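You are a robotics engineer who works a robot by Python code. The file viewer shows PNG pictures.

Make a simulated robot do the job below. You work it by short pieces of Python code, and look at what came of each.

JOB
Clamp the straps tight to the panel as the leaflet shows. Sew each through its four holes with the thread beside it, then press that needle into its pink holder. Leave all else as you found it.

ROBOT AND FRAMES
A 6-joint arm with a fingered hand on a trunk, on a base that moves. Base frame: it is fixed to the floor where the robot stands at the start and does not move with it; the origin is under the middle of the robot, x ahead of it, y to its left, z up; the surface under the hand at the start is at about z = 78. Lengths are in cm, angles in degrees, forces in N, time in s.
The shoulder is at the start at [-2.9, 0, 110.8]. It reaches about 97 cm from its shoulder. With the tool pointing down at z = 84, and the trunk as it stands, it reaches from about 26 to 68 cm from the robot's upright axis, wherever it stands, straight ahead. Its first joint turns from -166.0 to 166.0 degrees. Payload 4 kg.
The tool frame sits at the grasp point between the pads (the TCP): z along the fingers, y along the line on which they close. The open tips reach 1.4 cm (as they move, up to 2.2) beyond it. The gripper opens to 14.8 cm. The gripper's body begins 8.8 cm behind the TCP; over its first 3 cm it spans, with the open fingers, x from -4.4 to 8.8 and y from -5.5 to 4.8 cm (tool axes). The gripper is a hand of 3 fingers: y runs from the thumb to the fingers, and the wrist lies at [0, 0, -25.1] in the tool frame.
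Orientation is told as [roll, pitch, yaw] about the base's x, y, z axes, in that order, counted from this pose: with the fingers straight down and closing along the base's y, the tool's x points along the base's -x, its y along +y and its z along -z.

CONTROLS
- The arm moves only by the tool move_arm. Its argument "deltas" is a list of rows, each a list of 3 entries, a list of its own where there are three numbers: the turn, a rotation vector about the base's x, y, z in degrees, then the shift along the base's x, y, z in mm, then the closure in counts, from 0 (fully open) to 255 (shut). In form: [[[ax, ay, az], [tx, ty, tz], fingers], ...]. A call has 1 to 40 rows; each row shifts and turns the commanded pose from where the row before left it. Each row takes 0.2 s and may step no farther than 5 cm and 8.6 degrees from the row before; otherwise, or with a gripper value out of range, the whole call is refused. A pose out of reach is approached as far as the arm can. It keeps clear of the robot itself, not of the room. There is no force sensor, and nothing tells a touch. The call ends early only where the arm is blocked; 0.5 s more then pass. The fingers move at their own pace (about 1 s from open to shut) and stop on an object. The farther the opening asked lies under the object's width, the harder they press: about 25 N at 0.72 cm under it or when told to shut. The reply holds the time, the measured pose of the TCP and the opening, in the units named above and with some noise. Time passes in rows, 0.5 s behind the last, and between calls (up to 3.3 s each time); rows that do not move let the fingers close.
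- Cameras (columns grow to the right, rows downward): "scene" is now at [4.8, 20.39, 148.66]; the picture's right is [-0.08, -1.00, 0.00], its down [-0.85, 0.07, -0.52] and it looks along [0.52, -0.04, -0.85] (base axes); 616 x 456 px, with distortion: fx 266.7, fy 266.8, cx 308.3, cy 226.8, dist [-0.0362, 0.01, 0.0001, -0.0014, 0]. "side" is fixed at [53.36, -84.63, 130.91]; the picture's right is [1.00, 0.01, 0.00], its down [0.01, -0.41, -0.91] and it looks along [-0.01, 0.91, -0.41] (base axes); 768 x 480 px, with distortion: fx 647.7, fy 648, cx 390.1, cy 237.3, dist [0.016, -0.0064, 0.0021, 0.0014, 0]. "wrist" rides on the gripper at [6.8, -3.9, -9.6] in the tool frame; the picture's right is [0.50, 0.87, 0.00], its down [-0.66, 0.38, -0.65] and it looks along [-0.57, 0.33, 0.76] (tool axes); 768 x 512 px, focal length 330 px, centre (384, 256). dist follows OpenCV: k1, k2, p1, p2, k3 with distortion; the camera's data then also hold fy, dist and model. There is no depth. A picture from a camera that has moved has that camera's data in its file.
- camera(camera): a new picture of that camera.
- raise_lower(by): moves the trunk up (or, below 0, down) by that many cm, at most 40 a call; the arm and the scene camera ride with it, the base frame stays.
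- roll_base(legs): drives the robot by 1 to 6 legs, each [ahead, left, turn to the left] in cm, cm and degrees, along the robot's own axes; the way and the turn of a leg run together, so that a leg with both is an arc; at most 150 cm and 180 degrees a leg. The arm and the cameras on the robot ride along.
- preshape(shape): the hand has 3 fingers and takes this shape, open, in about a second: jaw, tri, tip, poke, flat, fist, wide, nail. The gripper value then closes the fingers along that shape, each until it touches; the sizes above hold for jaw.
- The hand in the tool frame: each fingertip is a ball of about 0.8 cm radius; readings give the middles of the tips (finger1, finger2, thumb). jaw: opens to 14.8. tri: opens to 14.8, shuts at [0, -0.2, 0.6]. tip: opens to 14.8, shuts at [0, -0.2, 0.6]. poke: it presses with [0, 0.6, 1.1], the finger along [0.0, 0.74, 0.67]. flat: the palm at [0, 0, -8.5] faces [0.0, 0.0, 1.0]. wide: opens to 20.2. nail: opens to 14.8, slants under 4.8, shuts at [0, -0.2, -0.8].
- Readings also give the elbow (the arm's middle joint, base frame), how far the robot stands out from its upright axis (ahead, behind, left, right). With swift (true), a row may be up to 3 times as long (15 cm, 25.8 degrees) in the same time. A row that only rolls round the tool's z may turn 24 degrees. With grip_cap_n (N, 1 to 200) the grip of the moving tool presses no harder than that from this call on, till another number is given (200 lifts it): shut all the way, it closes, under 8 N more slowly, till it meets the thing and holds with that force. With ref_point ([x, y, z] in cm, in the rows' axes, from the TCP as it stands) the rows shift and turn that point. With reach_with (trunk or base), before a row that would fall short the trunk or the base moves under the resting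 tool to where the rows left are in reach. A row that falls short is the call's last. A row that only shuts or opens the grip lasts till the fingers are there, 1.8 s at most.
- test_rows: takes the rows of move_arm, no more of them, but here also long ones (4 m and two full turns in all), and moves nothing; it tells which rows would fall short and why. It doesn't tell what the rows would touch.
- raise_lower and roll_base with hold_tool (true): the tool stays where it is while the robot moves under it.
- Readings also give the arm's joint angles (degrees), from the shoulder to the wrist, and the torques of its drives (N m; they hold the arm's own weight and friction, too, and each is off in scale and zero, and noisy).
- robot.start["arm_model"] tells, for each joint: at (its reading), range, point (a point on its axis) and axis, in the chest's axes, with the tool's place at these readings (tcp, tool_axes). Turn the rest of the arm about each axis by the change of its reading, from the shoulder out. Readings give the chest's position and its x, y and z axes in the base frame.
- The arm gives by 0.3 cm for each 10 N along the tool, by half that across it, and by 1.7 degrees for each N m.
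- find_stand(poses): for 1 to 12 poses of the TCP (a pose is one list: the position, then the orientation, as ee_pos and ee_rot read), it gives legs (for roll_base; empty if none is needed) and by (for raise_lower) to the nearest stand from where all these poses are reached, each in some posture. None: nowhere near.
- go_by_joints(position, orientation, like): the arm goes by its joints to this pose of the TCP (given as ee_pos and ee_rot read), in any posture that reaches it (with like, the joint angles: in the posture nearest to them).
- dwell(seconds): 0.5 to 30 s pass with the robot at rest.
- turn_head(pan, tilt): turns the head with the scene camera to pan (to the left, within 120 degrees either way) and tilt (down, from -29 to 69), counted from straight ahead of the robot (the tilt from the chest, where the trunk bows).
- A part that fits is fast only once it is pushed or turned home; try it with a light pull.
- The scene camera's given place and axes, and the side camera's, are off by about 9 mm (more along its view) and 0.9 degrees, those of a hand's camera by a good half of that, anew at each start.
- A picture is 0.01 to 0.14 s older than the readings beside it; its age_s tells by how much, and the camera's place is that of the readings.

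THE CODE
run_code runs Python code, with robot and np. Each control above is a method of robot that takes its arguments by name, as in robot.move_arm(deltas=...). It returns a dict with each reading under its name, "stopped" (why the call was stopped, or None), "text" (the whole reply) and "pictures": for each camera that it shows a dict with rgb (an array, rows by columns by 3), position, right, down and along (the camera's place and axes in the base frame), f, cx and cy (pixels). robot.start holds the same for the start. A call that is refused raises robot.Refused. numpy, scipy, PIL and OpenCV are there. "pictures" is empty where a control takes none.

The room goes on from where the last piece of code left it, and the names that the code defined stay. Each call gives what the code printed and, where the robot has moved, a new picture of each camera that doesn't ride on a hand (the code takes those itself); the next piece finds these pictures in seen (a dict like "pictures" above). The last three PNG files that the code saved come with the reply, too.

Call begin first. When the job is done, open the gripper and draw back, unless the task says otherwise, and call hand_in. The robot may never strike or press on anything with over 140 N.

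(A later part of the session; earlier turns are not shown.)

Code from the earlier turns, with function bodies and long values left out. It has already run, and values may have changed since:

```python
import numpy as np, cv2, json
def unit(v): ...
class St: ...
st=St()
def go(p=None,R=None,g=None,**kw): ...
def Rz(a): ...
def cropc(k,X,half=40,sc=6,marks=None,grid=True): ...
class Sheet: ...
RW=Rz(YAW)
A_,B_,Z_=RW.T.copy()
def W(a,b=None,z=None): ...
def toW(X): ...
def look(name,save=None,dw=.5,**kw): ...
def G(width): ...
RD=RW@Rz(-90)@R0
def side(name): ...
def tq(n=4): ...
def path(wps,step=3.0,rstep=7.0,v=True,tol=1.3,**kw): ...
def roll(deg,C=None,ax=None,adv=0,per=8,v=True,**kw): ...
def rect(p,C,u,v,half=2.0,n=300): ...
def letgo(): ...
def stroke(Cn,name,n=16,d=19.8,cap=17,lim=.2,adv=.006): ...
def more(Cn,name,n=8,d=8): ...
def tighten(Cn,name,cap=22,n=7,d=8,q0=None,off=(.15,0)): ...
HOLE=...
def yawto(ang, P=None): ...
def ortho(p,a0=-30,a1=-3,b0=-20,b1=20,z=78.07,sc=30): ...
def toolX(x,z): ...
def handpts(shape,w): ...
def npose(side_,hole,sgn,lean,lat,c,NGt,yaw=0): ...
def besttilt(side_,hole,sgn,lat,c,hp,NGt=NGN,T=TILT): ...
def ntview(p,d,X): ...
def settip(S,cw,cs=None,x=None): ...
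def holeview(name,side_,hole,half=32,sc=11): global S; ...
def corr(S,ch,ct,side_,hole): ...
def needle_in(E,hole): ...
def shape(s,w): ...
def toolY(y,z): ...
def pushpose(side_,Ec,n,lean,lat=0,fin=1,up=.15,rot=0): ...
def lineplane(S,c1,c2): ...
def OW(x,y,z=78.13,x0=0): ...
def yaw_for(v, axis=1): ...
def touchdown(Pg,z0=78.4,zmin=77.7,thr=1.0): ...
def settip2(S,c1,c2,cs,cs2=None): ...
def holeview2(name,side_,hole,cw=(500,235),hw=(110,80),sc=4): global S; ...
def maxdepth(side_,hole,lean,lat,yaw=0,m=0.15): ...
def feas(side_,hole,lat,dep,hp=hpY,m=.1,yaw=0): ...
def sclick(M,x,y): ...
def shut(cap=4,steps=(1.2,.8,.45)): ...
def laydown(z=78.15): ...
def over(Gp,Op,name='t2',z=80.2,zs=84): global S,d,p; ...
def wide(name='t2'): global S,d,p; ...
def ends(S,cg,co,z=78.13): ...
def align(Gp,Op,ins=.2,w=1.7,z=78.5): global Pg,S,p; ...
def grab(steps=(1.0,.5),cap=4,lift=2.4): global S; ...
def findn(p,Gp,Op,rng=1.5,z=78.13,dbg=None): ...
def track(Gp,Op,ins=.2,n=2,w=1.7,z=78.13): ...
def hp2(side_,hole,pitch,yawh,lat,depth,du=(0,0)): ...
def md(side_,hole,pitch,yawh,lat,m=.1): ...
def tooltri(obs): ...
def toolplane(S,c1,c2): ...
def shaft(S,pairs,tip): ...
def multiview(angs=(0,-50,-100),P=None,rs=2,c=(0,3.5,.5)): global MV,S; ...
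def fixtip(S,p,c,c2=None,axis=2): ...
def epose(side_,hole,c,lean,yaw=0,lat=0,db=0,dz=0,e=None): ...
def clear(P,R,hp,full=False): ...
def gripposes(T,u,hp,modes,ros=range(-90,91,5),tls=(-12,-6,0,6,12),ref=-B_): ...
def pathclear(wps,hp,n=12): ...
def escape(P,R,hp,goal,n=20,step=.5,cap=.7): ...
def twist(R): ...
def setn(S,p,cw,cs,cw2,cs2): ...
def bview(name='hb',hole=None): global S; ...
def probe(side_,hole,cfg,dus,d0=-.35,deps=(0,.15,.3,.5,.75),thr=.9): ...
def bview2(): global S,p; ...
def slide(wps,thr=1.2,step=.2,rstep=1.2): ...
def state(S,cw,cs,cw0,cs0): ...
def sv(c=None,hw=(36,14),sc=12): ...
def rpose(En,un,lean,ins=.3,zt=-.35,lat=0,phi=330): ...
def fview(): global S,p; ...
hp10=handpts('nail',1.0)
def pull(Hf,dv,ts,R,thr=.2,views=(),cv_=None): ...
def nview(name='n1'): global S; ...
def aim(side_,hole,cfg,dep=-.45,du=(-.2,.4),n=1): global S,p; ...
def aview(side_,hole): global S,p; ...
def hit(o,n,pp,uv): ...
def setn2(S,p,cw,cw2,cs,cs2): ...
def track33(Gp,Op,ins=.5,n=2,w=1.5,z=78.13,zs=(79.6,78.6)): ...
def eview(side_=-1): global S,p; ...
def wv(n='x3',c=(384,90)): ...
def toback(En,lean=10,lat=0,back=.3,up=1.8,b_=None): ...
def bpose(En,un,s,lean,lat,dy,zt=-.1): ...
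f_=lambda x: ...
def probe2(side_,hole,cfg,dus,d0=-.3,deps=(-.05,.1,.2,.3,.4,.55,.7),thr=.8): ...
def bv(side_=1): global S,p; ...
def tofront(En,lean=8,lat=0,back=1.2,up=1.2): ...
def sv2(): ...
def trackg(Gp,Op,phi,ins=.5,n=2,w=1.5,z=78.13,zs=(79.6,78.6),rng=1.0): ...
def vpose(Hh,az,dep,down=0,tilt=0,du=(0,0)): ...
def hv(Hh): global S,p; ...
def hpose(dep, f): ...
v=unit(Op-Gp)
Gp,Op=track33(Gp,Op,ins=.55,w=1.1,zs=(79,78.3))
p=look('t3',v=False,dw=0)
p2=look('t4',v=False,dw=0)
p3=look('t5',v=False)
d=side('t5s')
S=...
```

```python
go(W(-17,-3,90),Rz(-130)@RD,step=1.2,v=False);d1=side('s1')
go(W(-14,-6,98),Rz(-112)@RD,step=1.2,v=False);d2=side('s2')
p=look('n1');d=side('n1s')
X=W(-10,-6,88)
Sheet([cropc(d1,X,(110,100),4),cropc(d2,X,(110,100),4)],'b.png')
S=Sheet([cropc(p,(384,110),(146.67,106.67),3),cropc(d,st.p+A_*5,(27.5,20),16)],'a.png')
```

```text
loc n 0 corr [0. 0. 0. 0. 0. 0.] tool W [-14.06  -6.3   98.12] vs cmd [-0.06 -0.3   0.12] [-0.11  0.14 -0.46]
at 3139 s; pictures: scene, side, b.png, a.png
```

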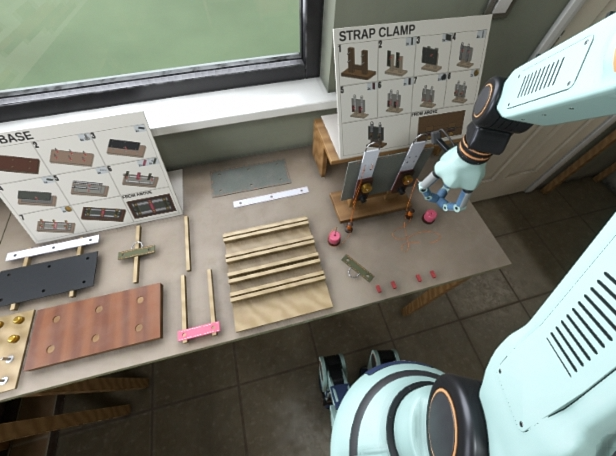

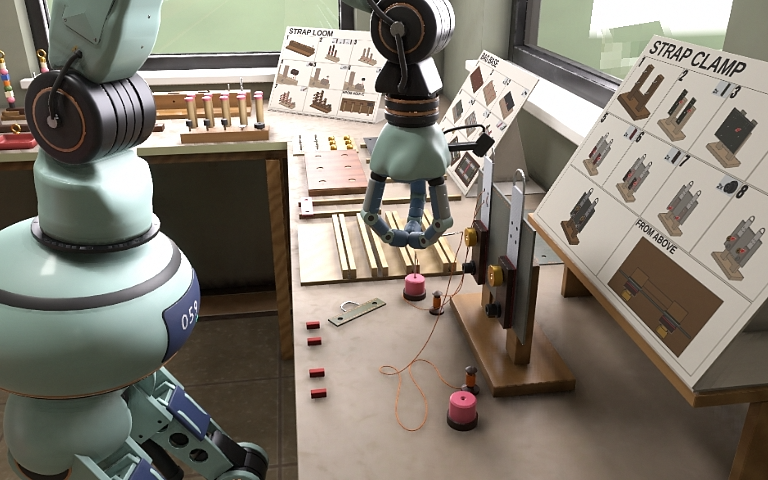

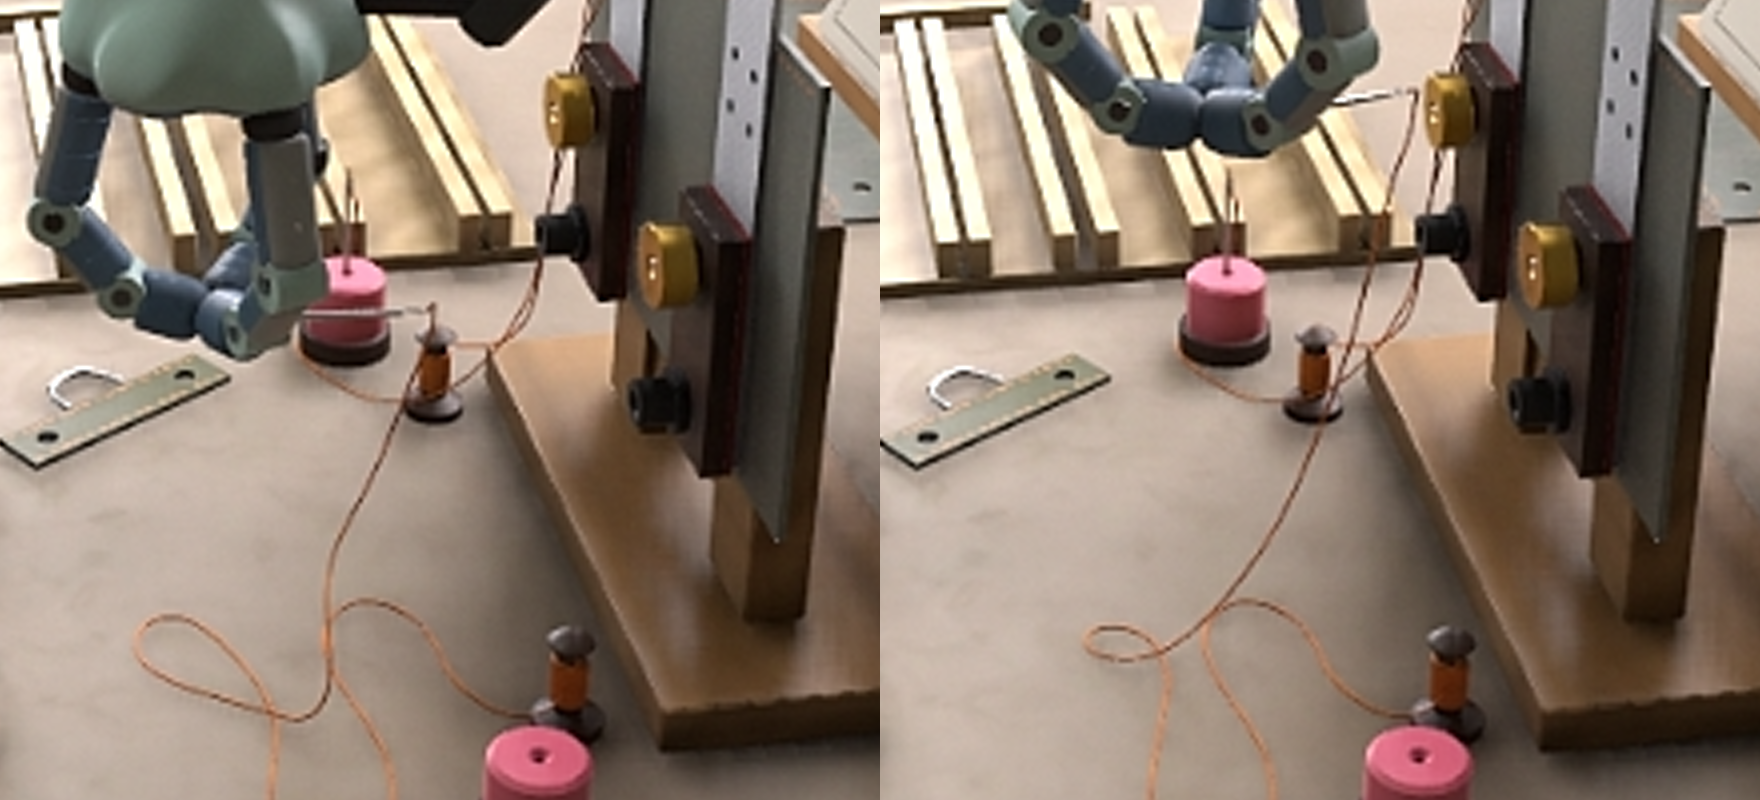

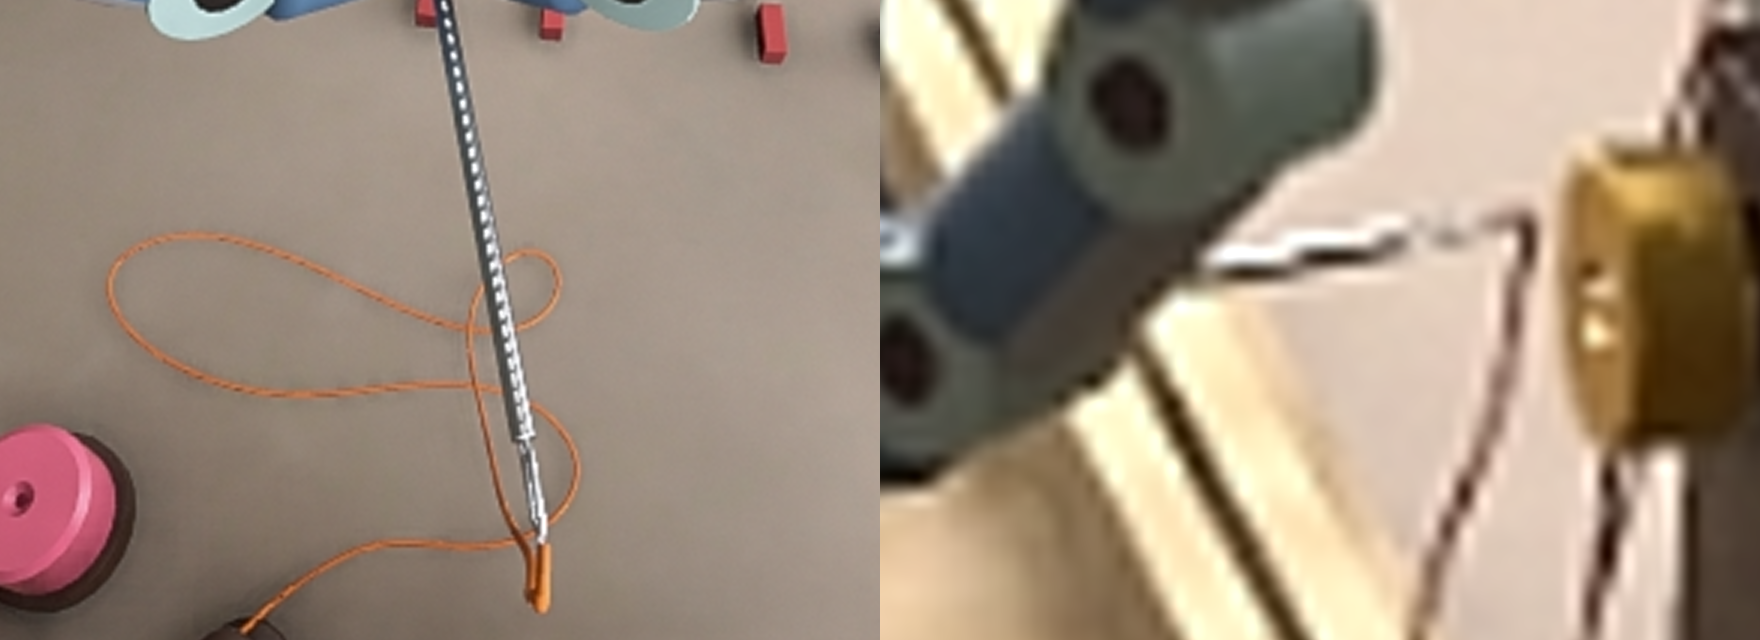

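```python
setn2(S,p,(542,545),(447,20),(1490,222),(1230,267))
h=HOLE['R']['lo']
for cfg in [(-10,0,0),(-10,0,10),(-10,0,-10),(-10,0,-18),(0,0,0),(0,0,-12),(0,0,12)]:
    print(cfg,[round(clear(*hp2(-1,h,*cfg,dep),hp10),2) for dep in (-1,0,.5,1.7)])
pin=st.ng+unit(st.nt-st.ng)*.6;print(pin)
for lat in (-10,0,10):
  for yw in (-110,-115,-120):
    print(lat,yw,[round(clear(*epose(-1,h,c,ln,yw,lat,0,0,pin),hp10),2) for c,ln in((4.85,2),(4.3,4),(3.5,10),(3,13),(2.5,16),(2.3,18))])
```

```text
lead [ 5.47 -4.34  0.12] [-7.34 -4.37 97.98] held [-0.14  0.09  0.03] pitch up -0.7 dir -38.4
(-10, 0, 0) [np.float64(0.43), np.float64(0.07), np.float64(0.06), np.float64(0.32)]
(-10, 0, 10) [np.float64(0.05), np.float64(-0.41), np.float64(-0.44), np.float64(-0.12)]
(-10, 0, -10) [np.float64(1.31), np.float64(1.07), np.float64(1.07), np.float64(1.28)]
(-10, 0, -18) [np.float64(2.24), np.float64(2.08), np.float64(2.08), np.float64(1.89)]
(0, 0, 0) [np.float64(0.0), np.float64(0.2), np.float64(0.45), np.float64(0.74)]
(0, 0, -12) [np.float64(1.29), np.float64(1.41), np.float64(1.57), np.float64(1.02)]
(0, 0, 12) [np.float64(-0.54), np.float64(-0.29), np.float64(0.02), np.float64(0.6)]
[ 0.33 -0.28  0.03]
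-10 -110 [np.float64(1.02), np.float64(0.91), np.float64(0.6), np.float64(0.37), np.float64(0.18), np.float64(0.18)]
-10 -115 [np.float64(1.23), np.float64(1.13), np.float64(1.03), np.float64(0.79), np.float64(0.58), np.float64(0.55)]
-10 -120 [np.float64(1.33), np.float64(1.2), np.float64(1.26), np.float64(1.02), np.float64(0.76), np.float64(0.66)]
0 -110 [np.float64(0.85), np.float64(0.7), np.float64(0.82), np.float64(0.62), np.float64(0.33), np.float64(0.27)]
0 -115 [np.float64(0.83), np.float64(0.68), np.float64(1.02), np.float64(0.93), np.float64(0.65), np.float64(0.58)]
0 -120 [np.float64(0.86), np.float64(0.72), np.float64(1.05), np.float64(1.12), np.float64(0.84), np.float64(0.7)]
10 -110 [np.float64(0.87), np.float64(0.71), np.float64(1.03), np.float64(0.74), np.float64(0.43), np.float64(0.36)]
10 -115 [np.float64(0.81), np.float64(0.66), np.float64(1.0), np.float64(1.05), np.float64(0.72), np.float64(0.64)]
10 -120 [np.float64(0.79), np.float64(0.64), np.float64(0.97), np.float64(1.04), np.float64(0.79), np.float64(0.73)]
at 3139 s; pictures: none, as the robot has not moved
```

```python
cfg=(-10,0,-10)
wp=[hp2(-1,h,*cfg,-2.0),hp2(-1,h,*cfg,-1.0)];print(pathclear(wp,hp10))
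path(wp,step=1,rstep=4,v=False);eview(-1);print(p['nloc'],(p['TP']-p['cp'])@RW)
```

```text
[np.float64(1.64), np.float64(1.31)]
lead [-1.88 -7.26 97.23]
0 [-0.09 -0.37  0.09]
at 3141 s; pictures: scene, side, a.png
```

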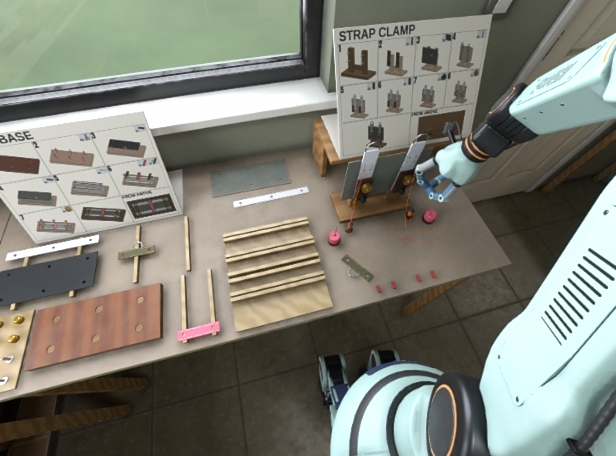

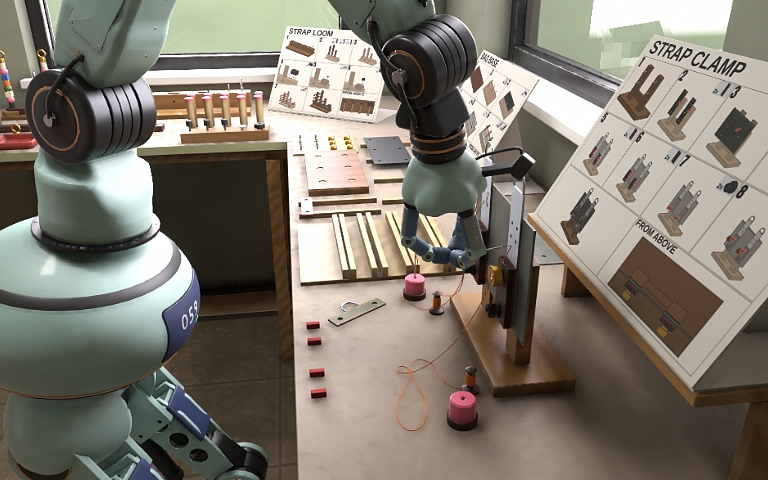

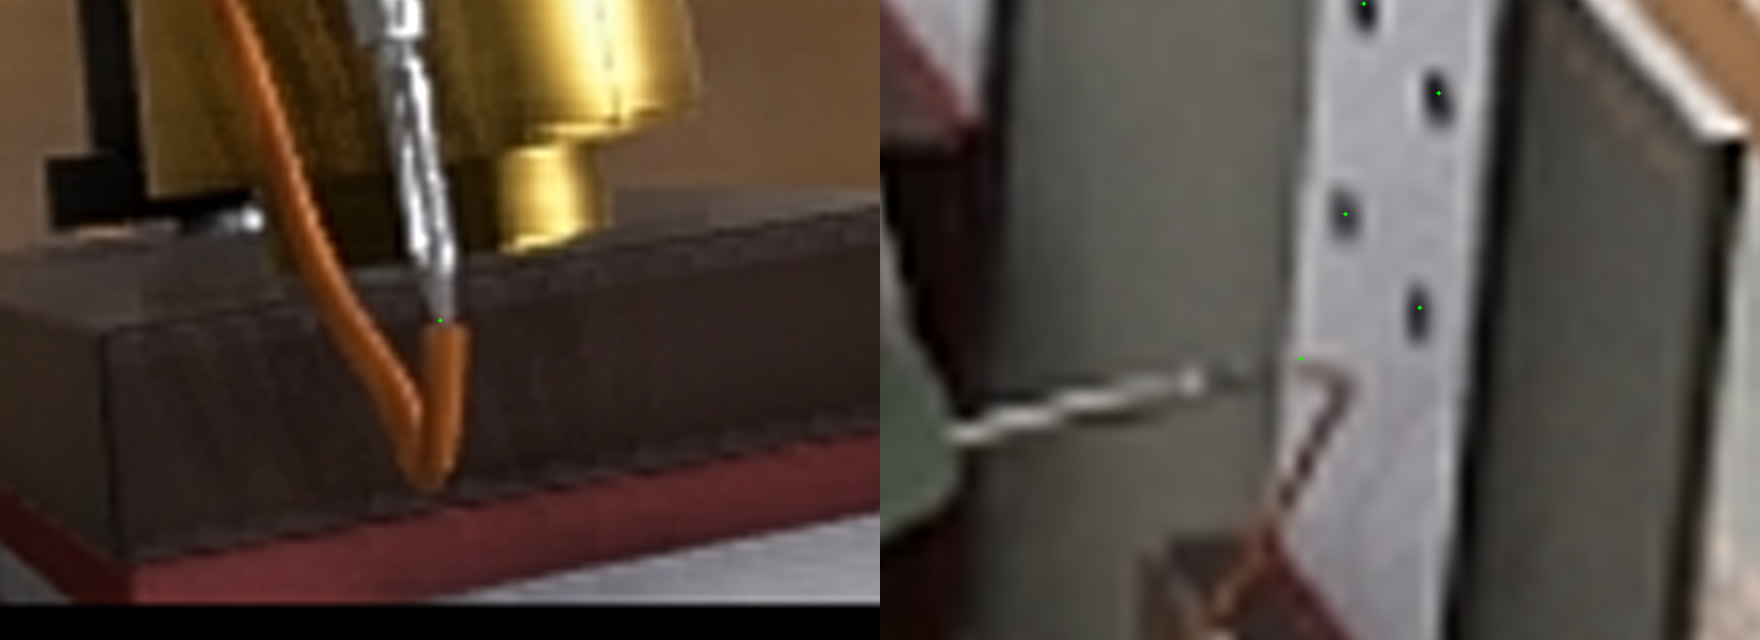

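```python
du=(.37,.03)
go(*hp2(-1,h,*cfg,-.45,du=du),step=.3,v=False);eview(-1);print(p['nloc'],(p['TP']-p['cp'])@RW)
```

```text
lead [-1.32 -6.87 97.35]
0 [-0.07 -0.35  0.08]
at 3143 s; pictures: scene, side, a.png
```

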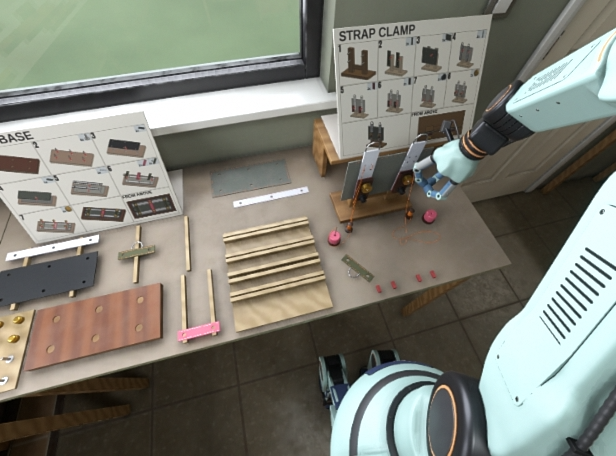

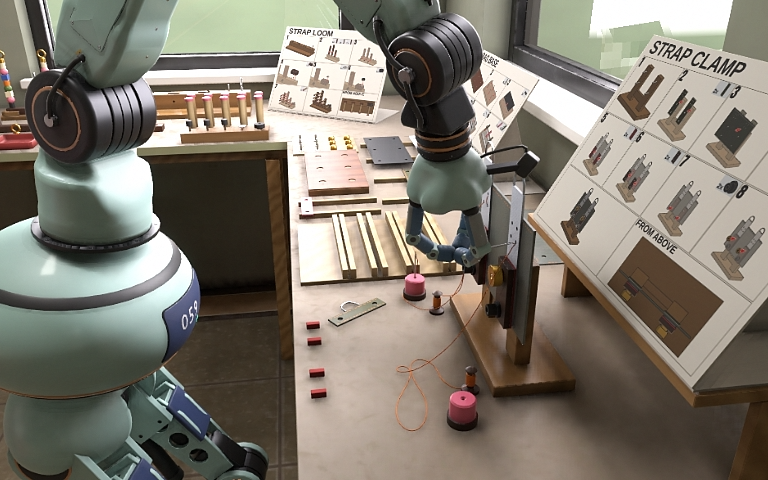

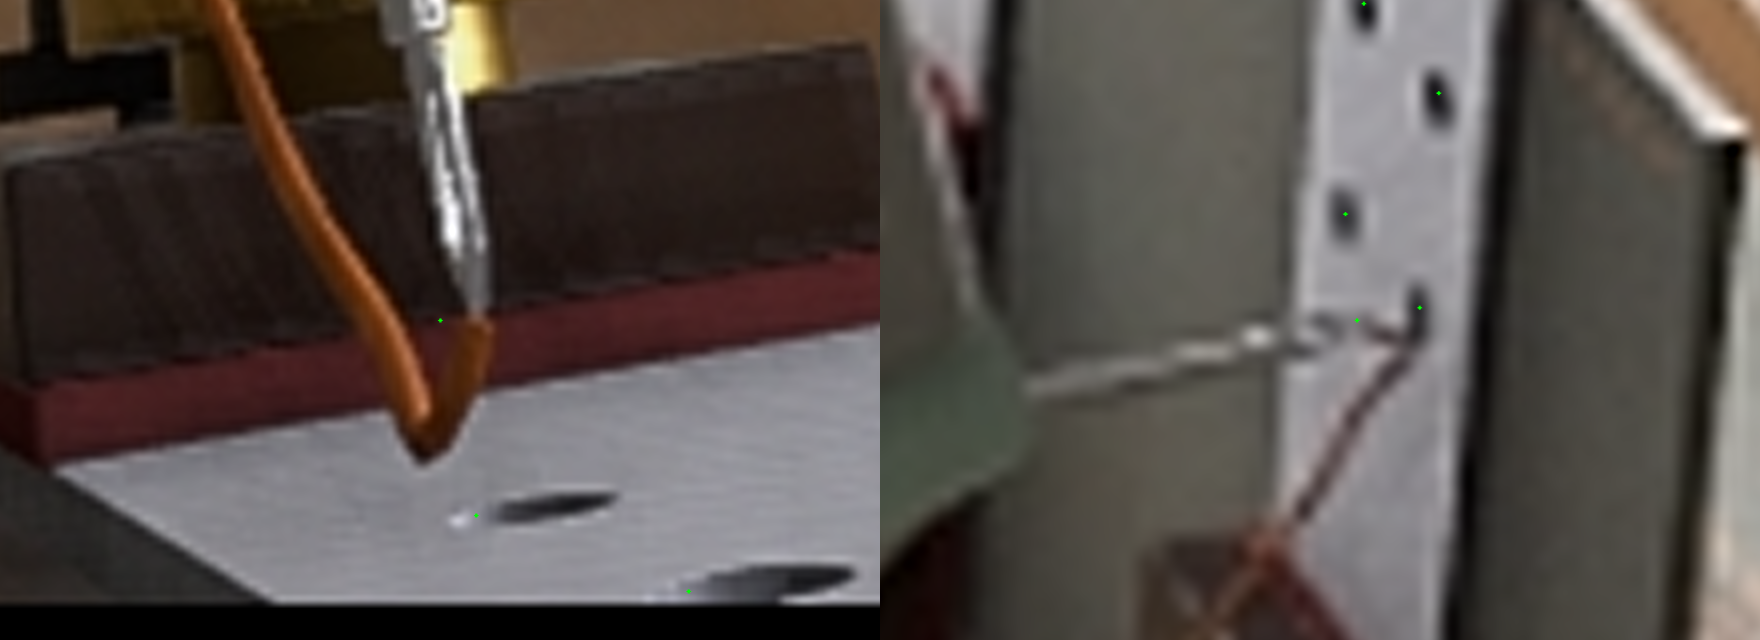

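```python
du=(.45,.03)
t0=tq(1);go(*hp2(-1,h,*cfg,-.12,du=du),step=.15,v=False);print(np.round(tq(1)-t0,2));eview(-1)
```

```text
[-0.31 -0.11 -0.2   0.23  0.04 -0.07  0.  ]
lead [-1.06 -6.78 97.4 ]
at 3145 s; pictures: scene, side, a.png
```

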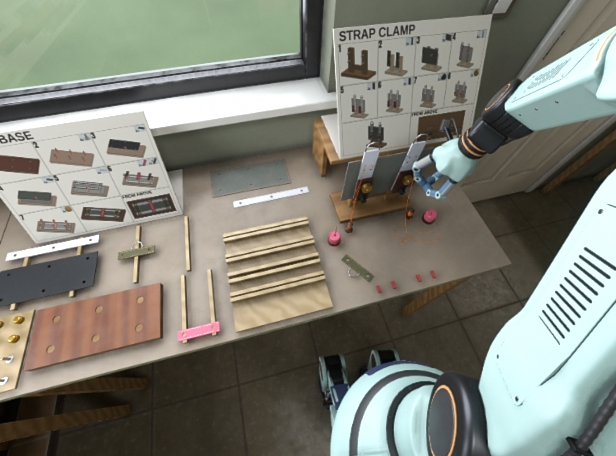

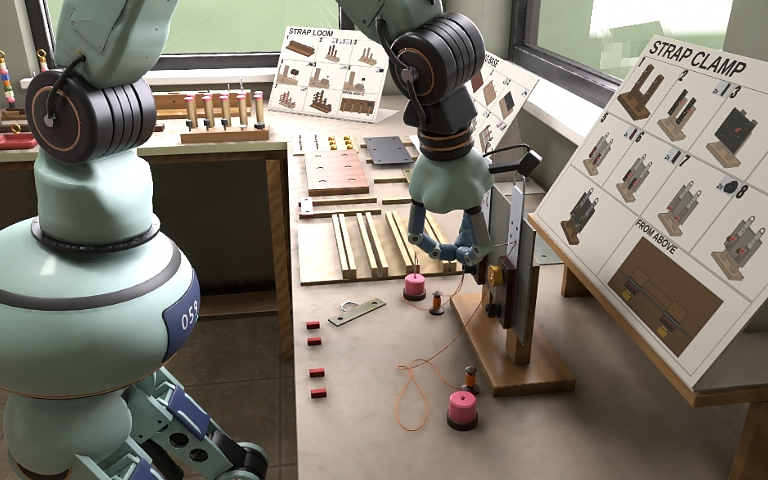

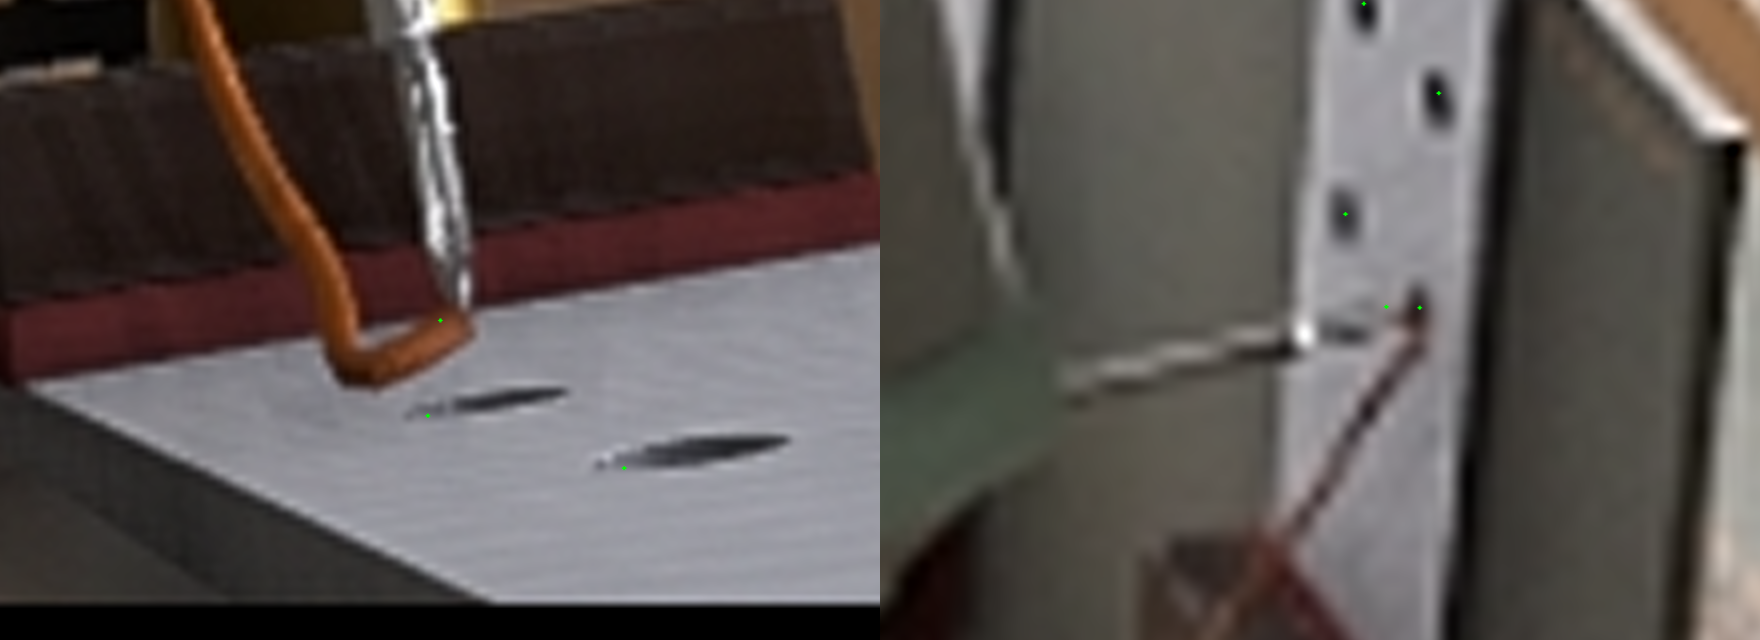

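```python
r_=probe2(-1,h,cfg,[(.47,.04)],d0=-.12,deps=(.05,.15,.25,.35,.5),thr=.9);eview(-1)
```

```text
du [0.47 0.04] depth 0.5 F [0.3, 0.1, 0.3, 0.2, 0.1] [ 0.4  -0.52 -0.09  0.39  0.02  0.03 -0.1 ]
lead [-0.38 -6.7  97.47]
at 3150 s; pictures: scene, side, a.png
```

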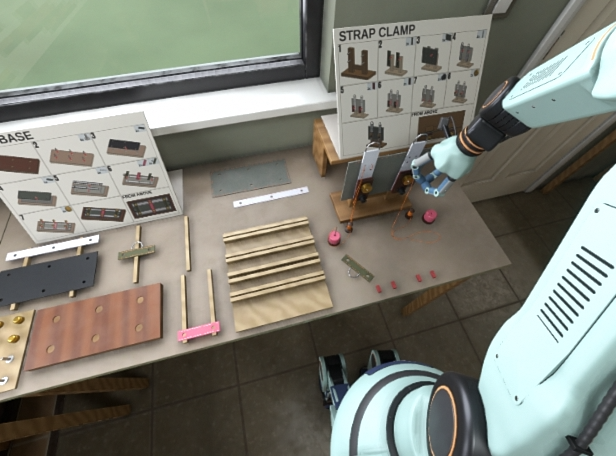

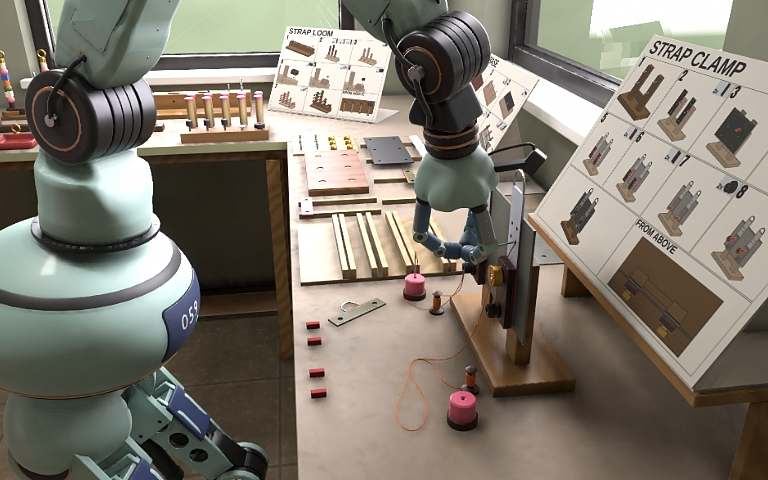

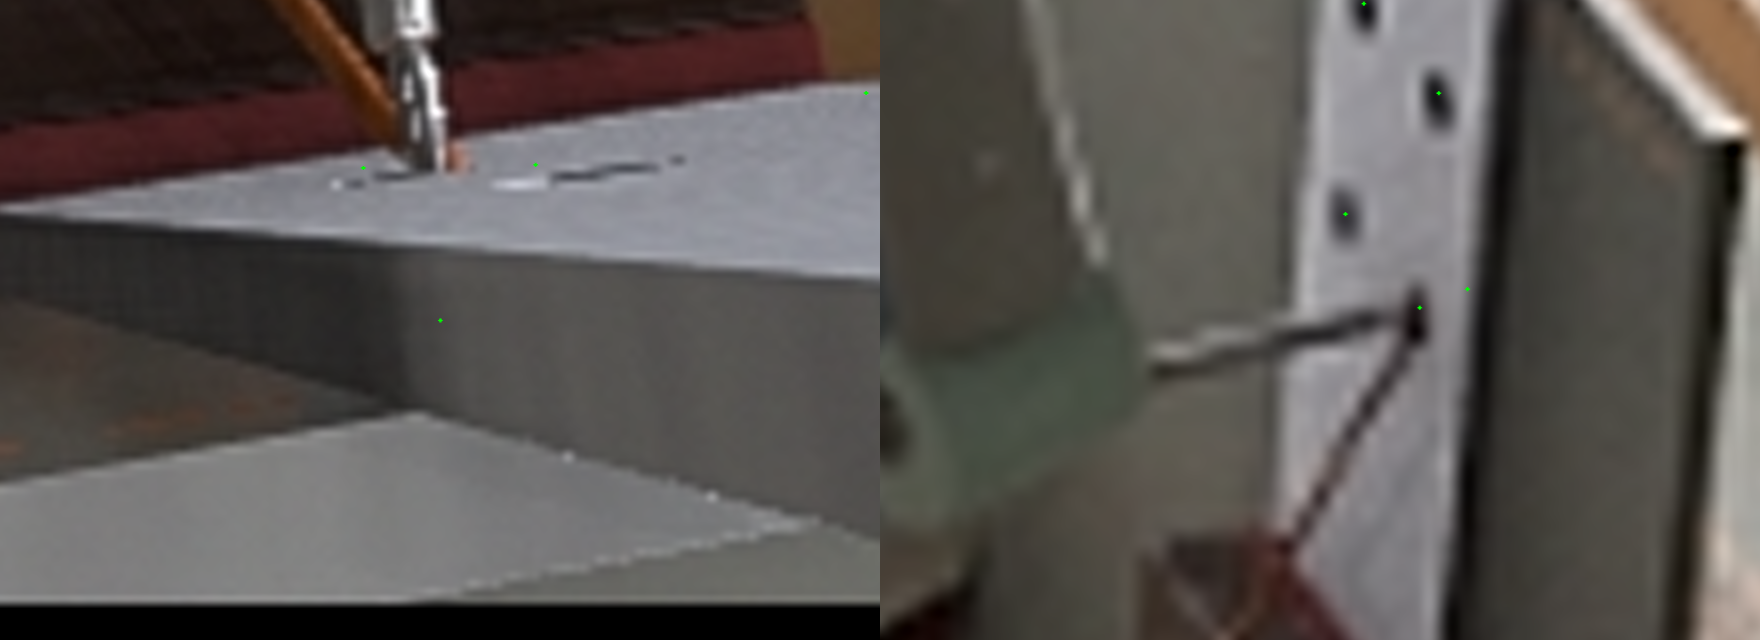

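```python
du=(.46,.03)
wp=[hp2(-1,h,-4,0,-10,.55,du),hp2(-1,h,-1,0,-8,.9,du),hp2(-1,h,0,0,-5,1.7,du)];print(pathclear(wp,hp10))
ok=slide(wp,thr=1.6);bv(-1)
```

```text
[np.float64(0.73), np.float64(0.82), np.float64(0.83)]
F6 [0.2, -0.3, -0.1, -0.0, 0.4, 0.1, -0.2, 0.3]
lead [ 0.81 -6.7  97.46] 0 [[0.72, 0.37, -0.82], [-0.69, 0.49, -0.72], [-0.08, -0.81, -0.8]]
at 3157 s; pictures: scene, side, a.png
```

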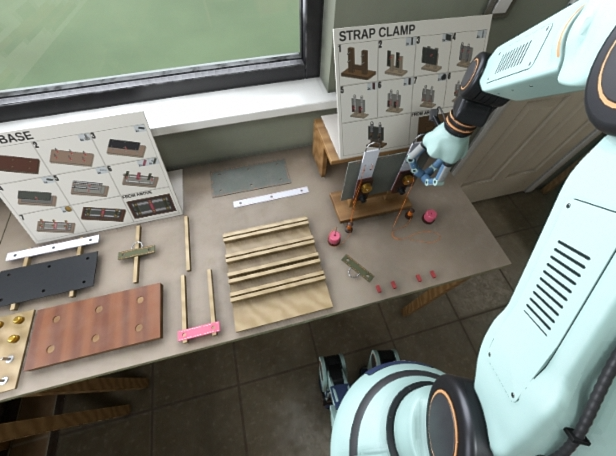

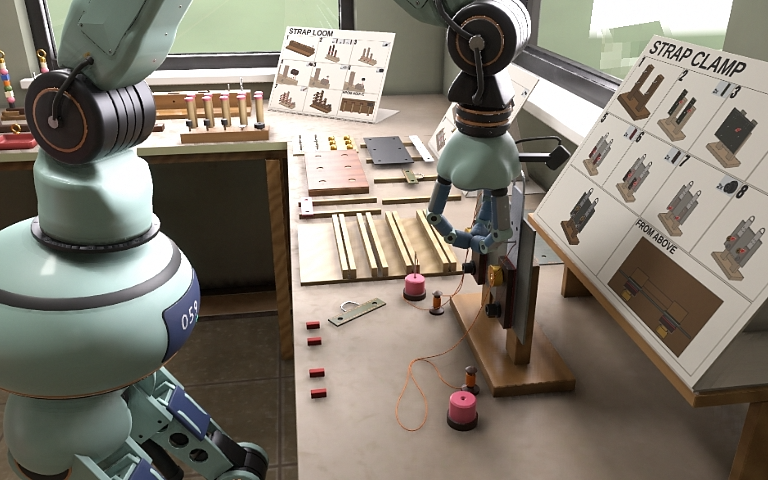

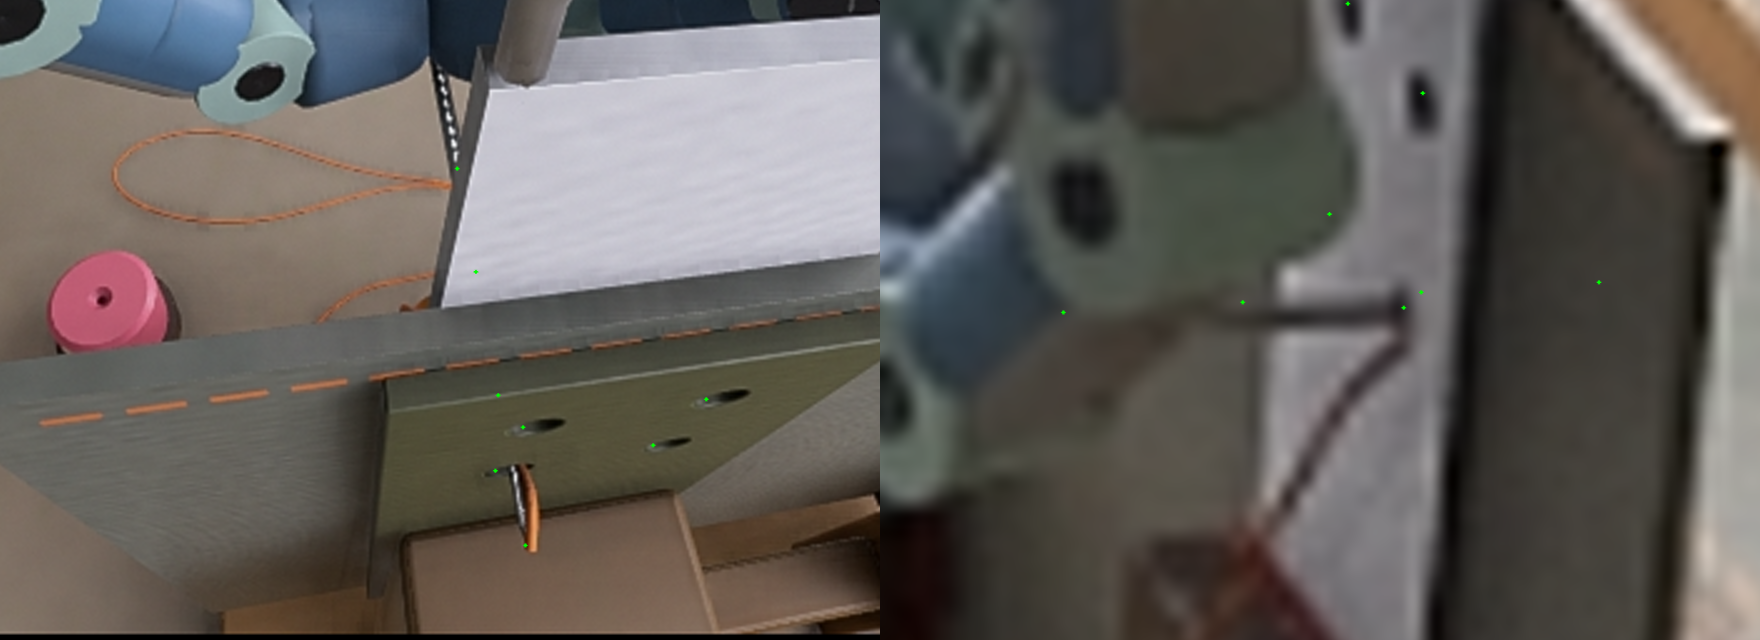

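```python
pw=toW(st.p+st.R@pin);print(pw);db,dz=pw[1]-h[0],pw[2]-h[1];print(db,dz)
wp=[epose(-1,h,c,ln,yw,lat,db,dz,pin) for c,ln,yw,lat in((4.3,4,-113,-5),(3.5,10,-115,-5),(3.0,13,-117,-5),(2.55,16,-118,-5))];print(pathclear(wp,hp10))
ok=slide(wp,thr=2.5);bv(-1)
```

```text
[-5.67 -6.41 97.45]
0.46000000000000174 0.029999999999972715
[np.float64(0.72), np.float64(0.75), np.float64(0.89), np.float64(0.78)]
F6 [-0.2, 0.4, -0.1, 0.6, 0.5, -0.6, 0.2, -0.8, -1.4, -1.5, -1.4, -1.4, -1.7, -1.4]
lead [ 2.75 -5.82 99.22] 0 [[0.7, 0.23, -0.66], [-0.76, 0.27, -0.74], [-0.01, -0.71, -0.83]]
at 3170 s; pictures: scene, side, a.png
```

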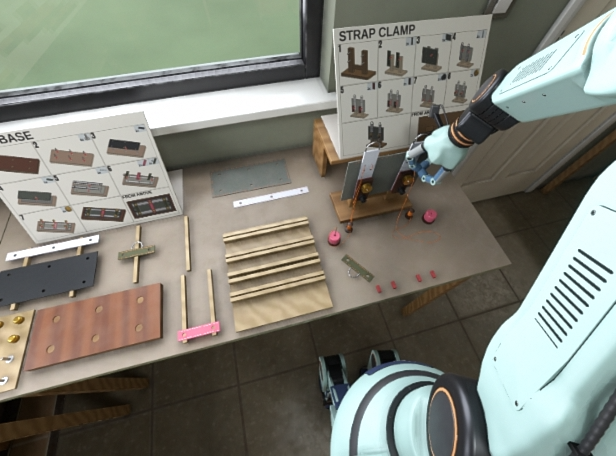

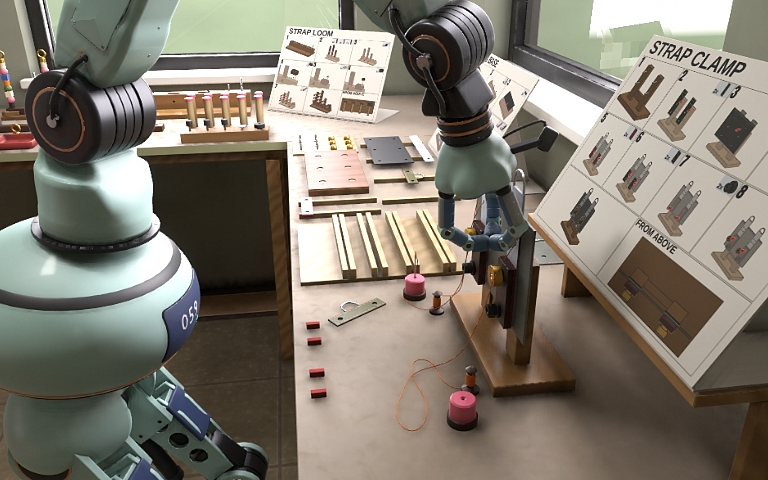

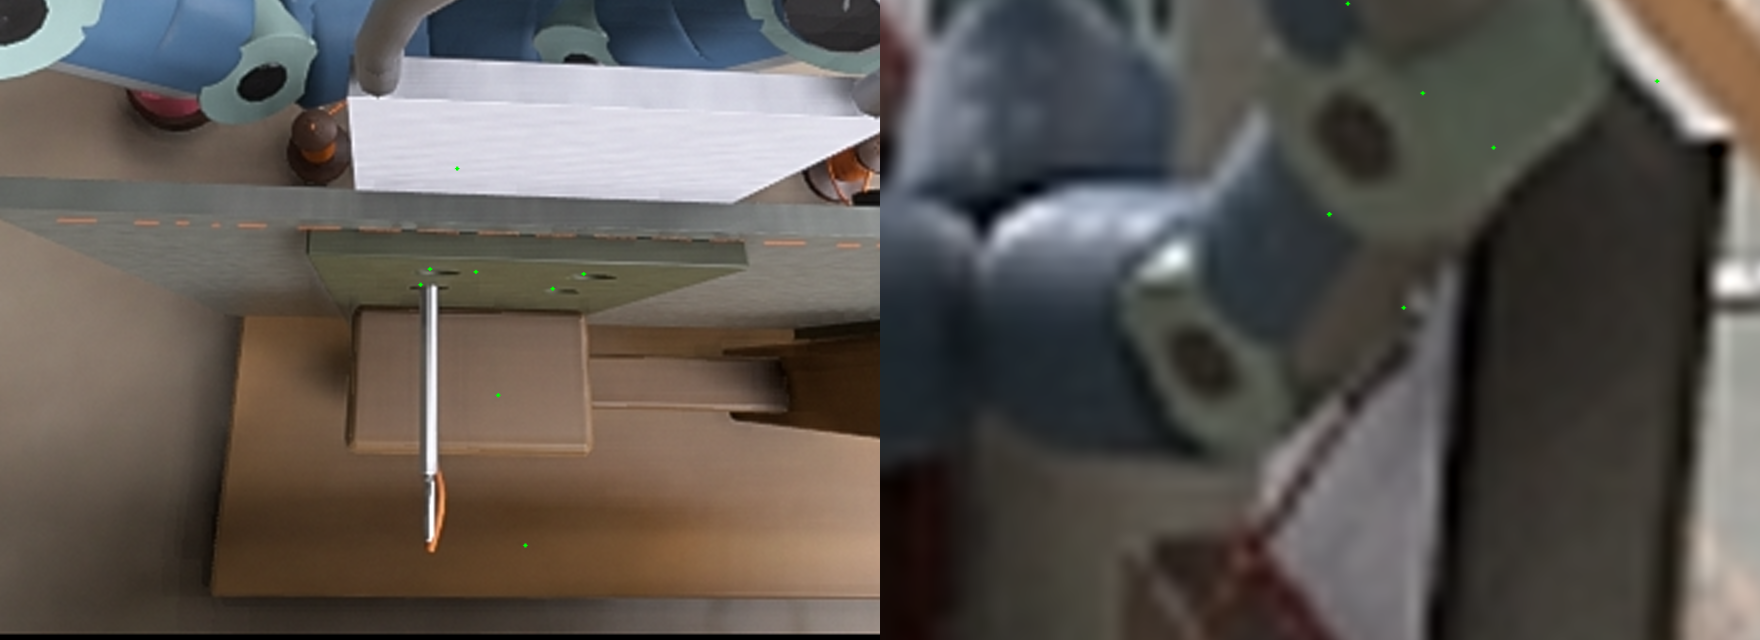

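```python
def ev2(X,name='e1'):
    global S,p
    p=look(name,v=False);d=side(name+'s');hs=[W(a_,*x) for x in HOLE['R'].values() for a_ in (-.82,.1)]
    S=Sheet([cropc(p,X,(110,80),4,marks=hs+[X]),cropc(d,X,(27.5,20),16,marks=[X])],'a.png');print('nloc',p['nloc'],'off',(p['TP']-p['cp'])@RW)
ev2(W(3,*h))
```

```text
nloc 0 off [-0.11 -0.38 -0.  ]
at 3170 s; pictures: scene, side, a.png
```

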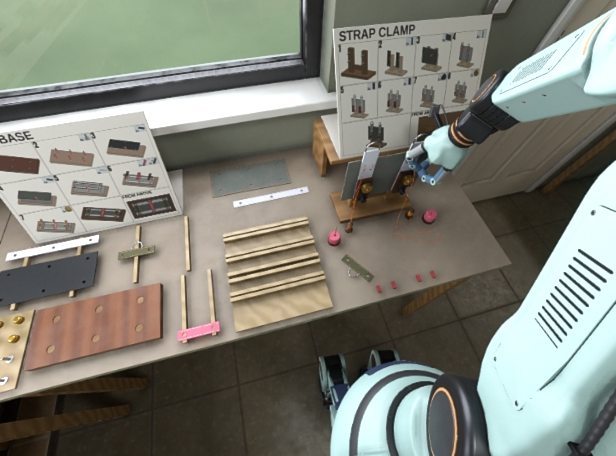

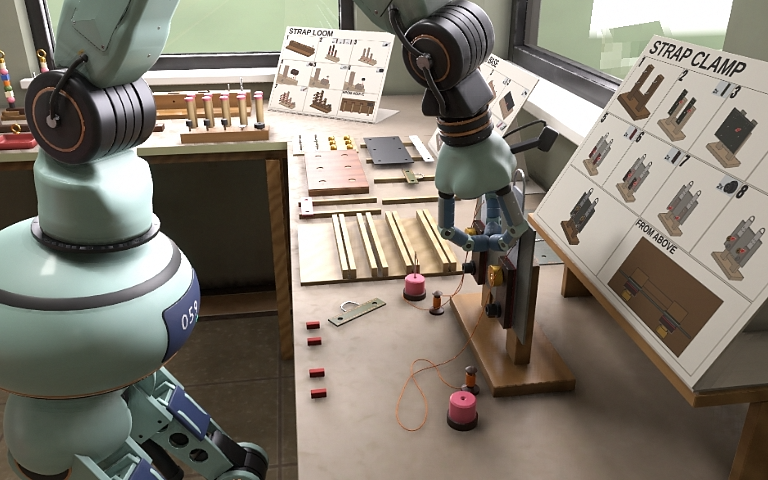

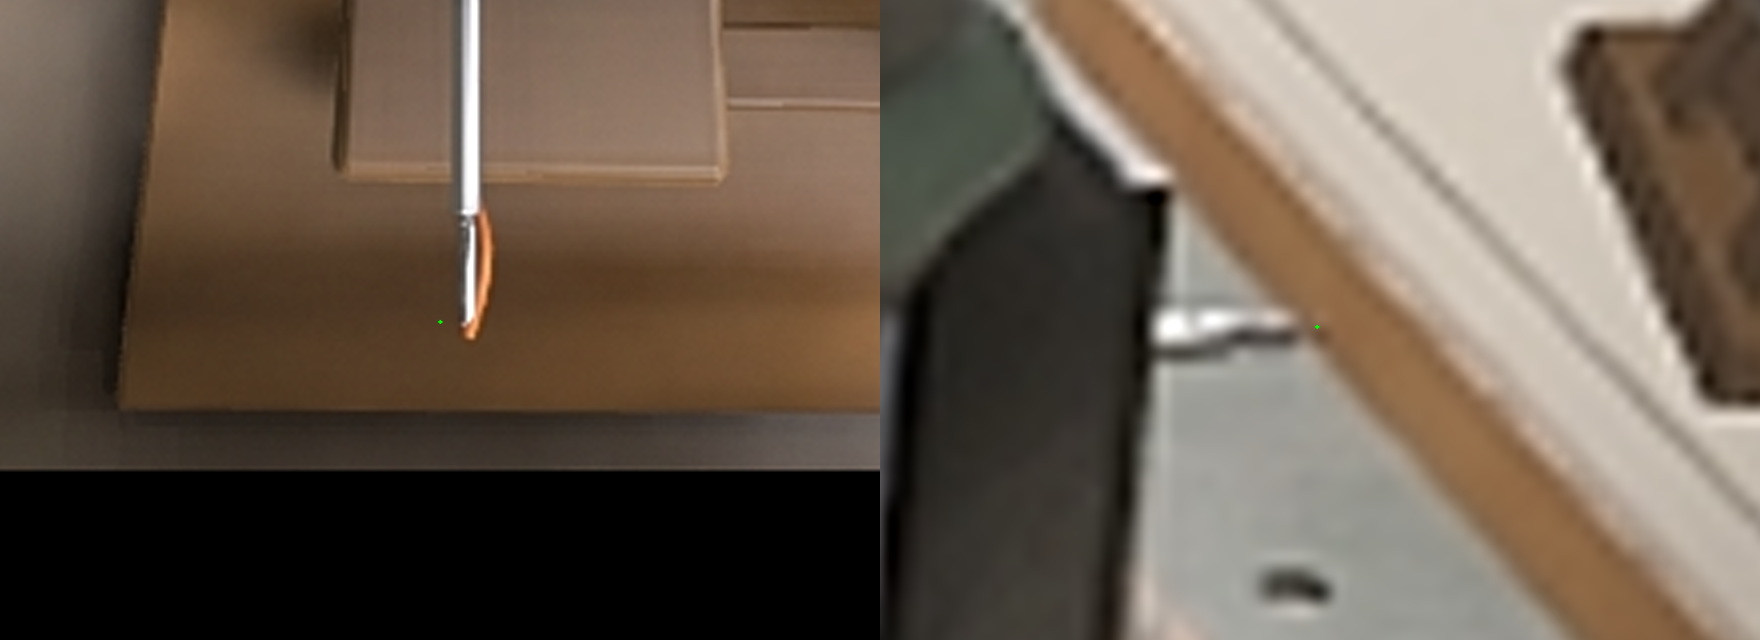

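```python
ok=slide([epose(-1,h,2.4,17,-119,-5,db,dz,pin)],thr=2.5)
go(g=G(.45),v=False);d1=side('r1')
go(st.p-A_*.6,g=G(.9),step=.3,v=False);d2=side('r2');st.g=G(1.3)
ev2(W(3,*h))
```

```text
F6 [-0.4]
nloc 0 off [-0.14 -0.25 -0.01]
at 3175 s; pictures: scene, side, a.png
```

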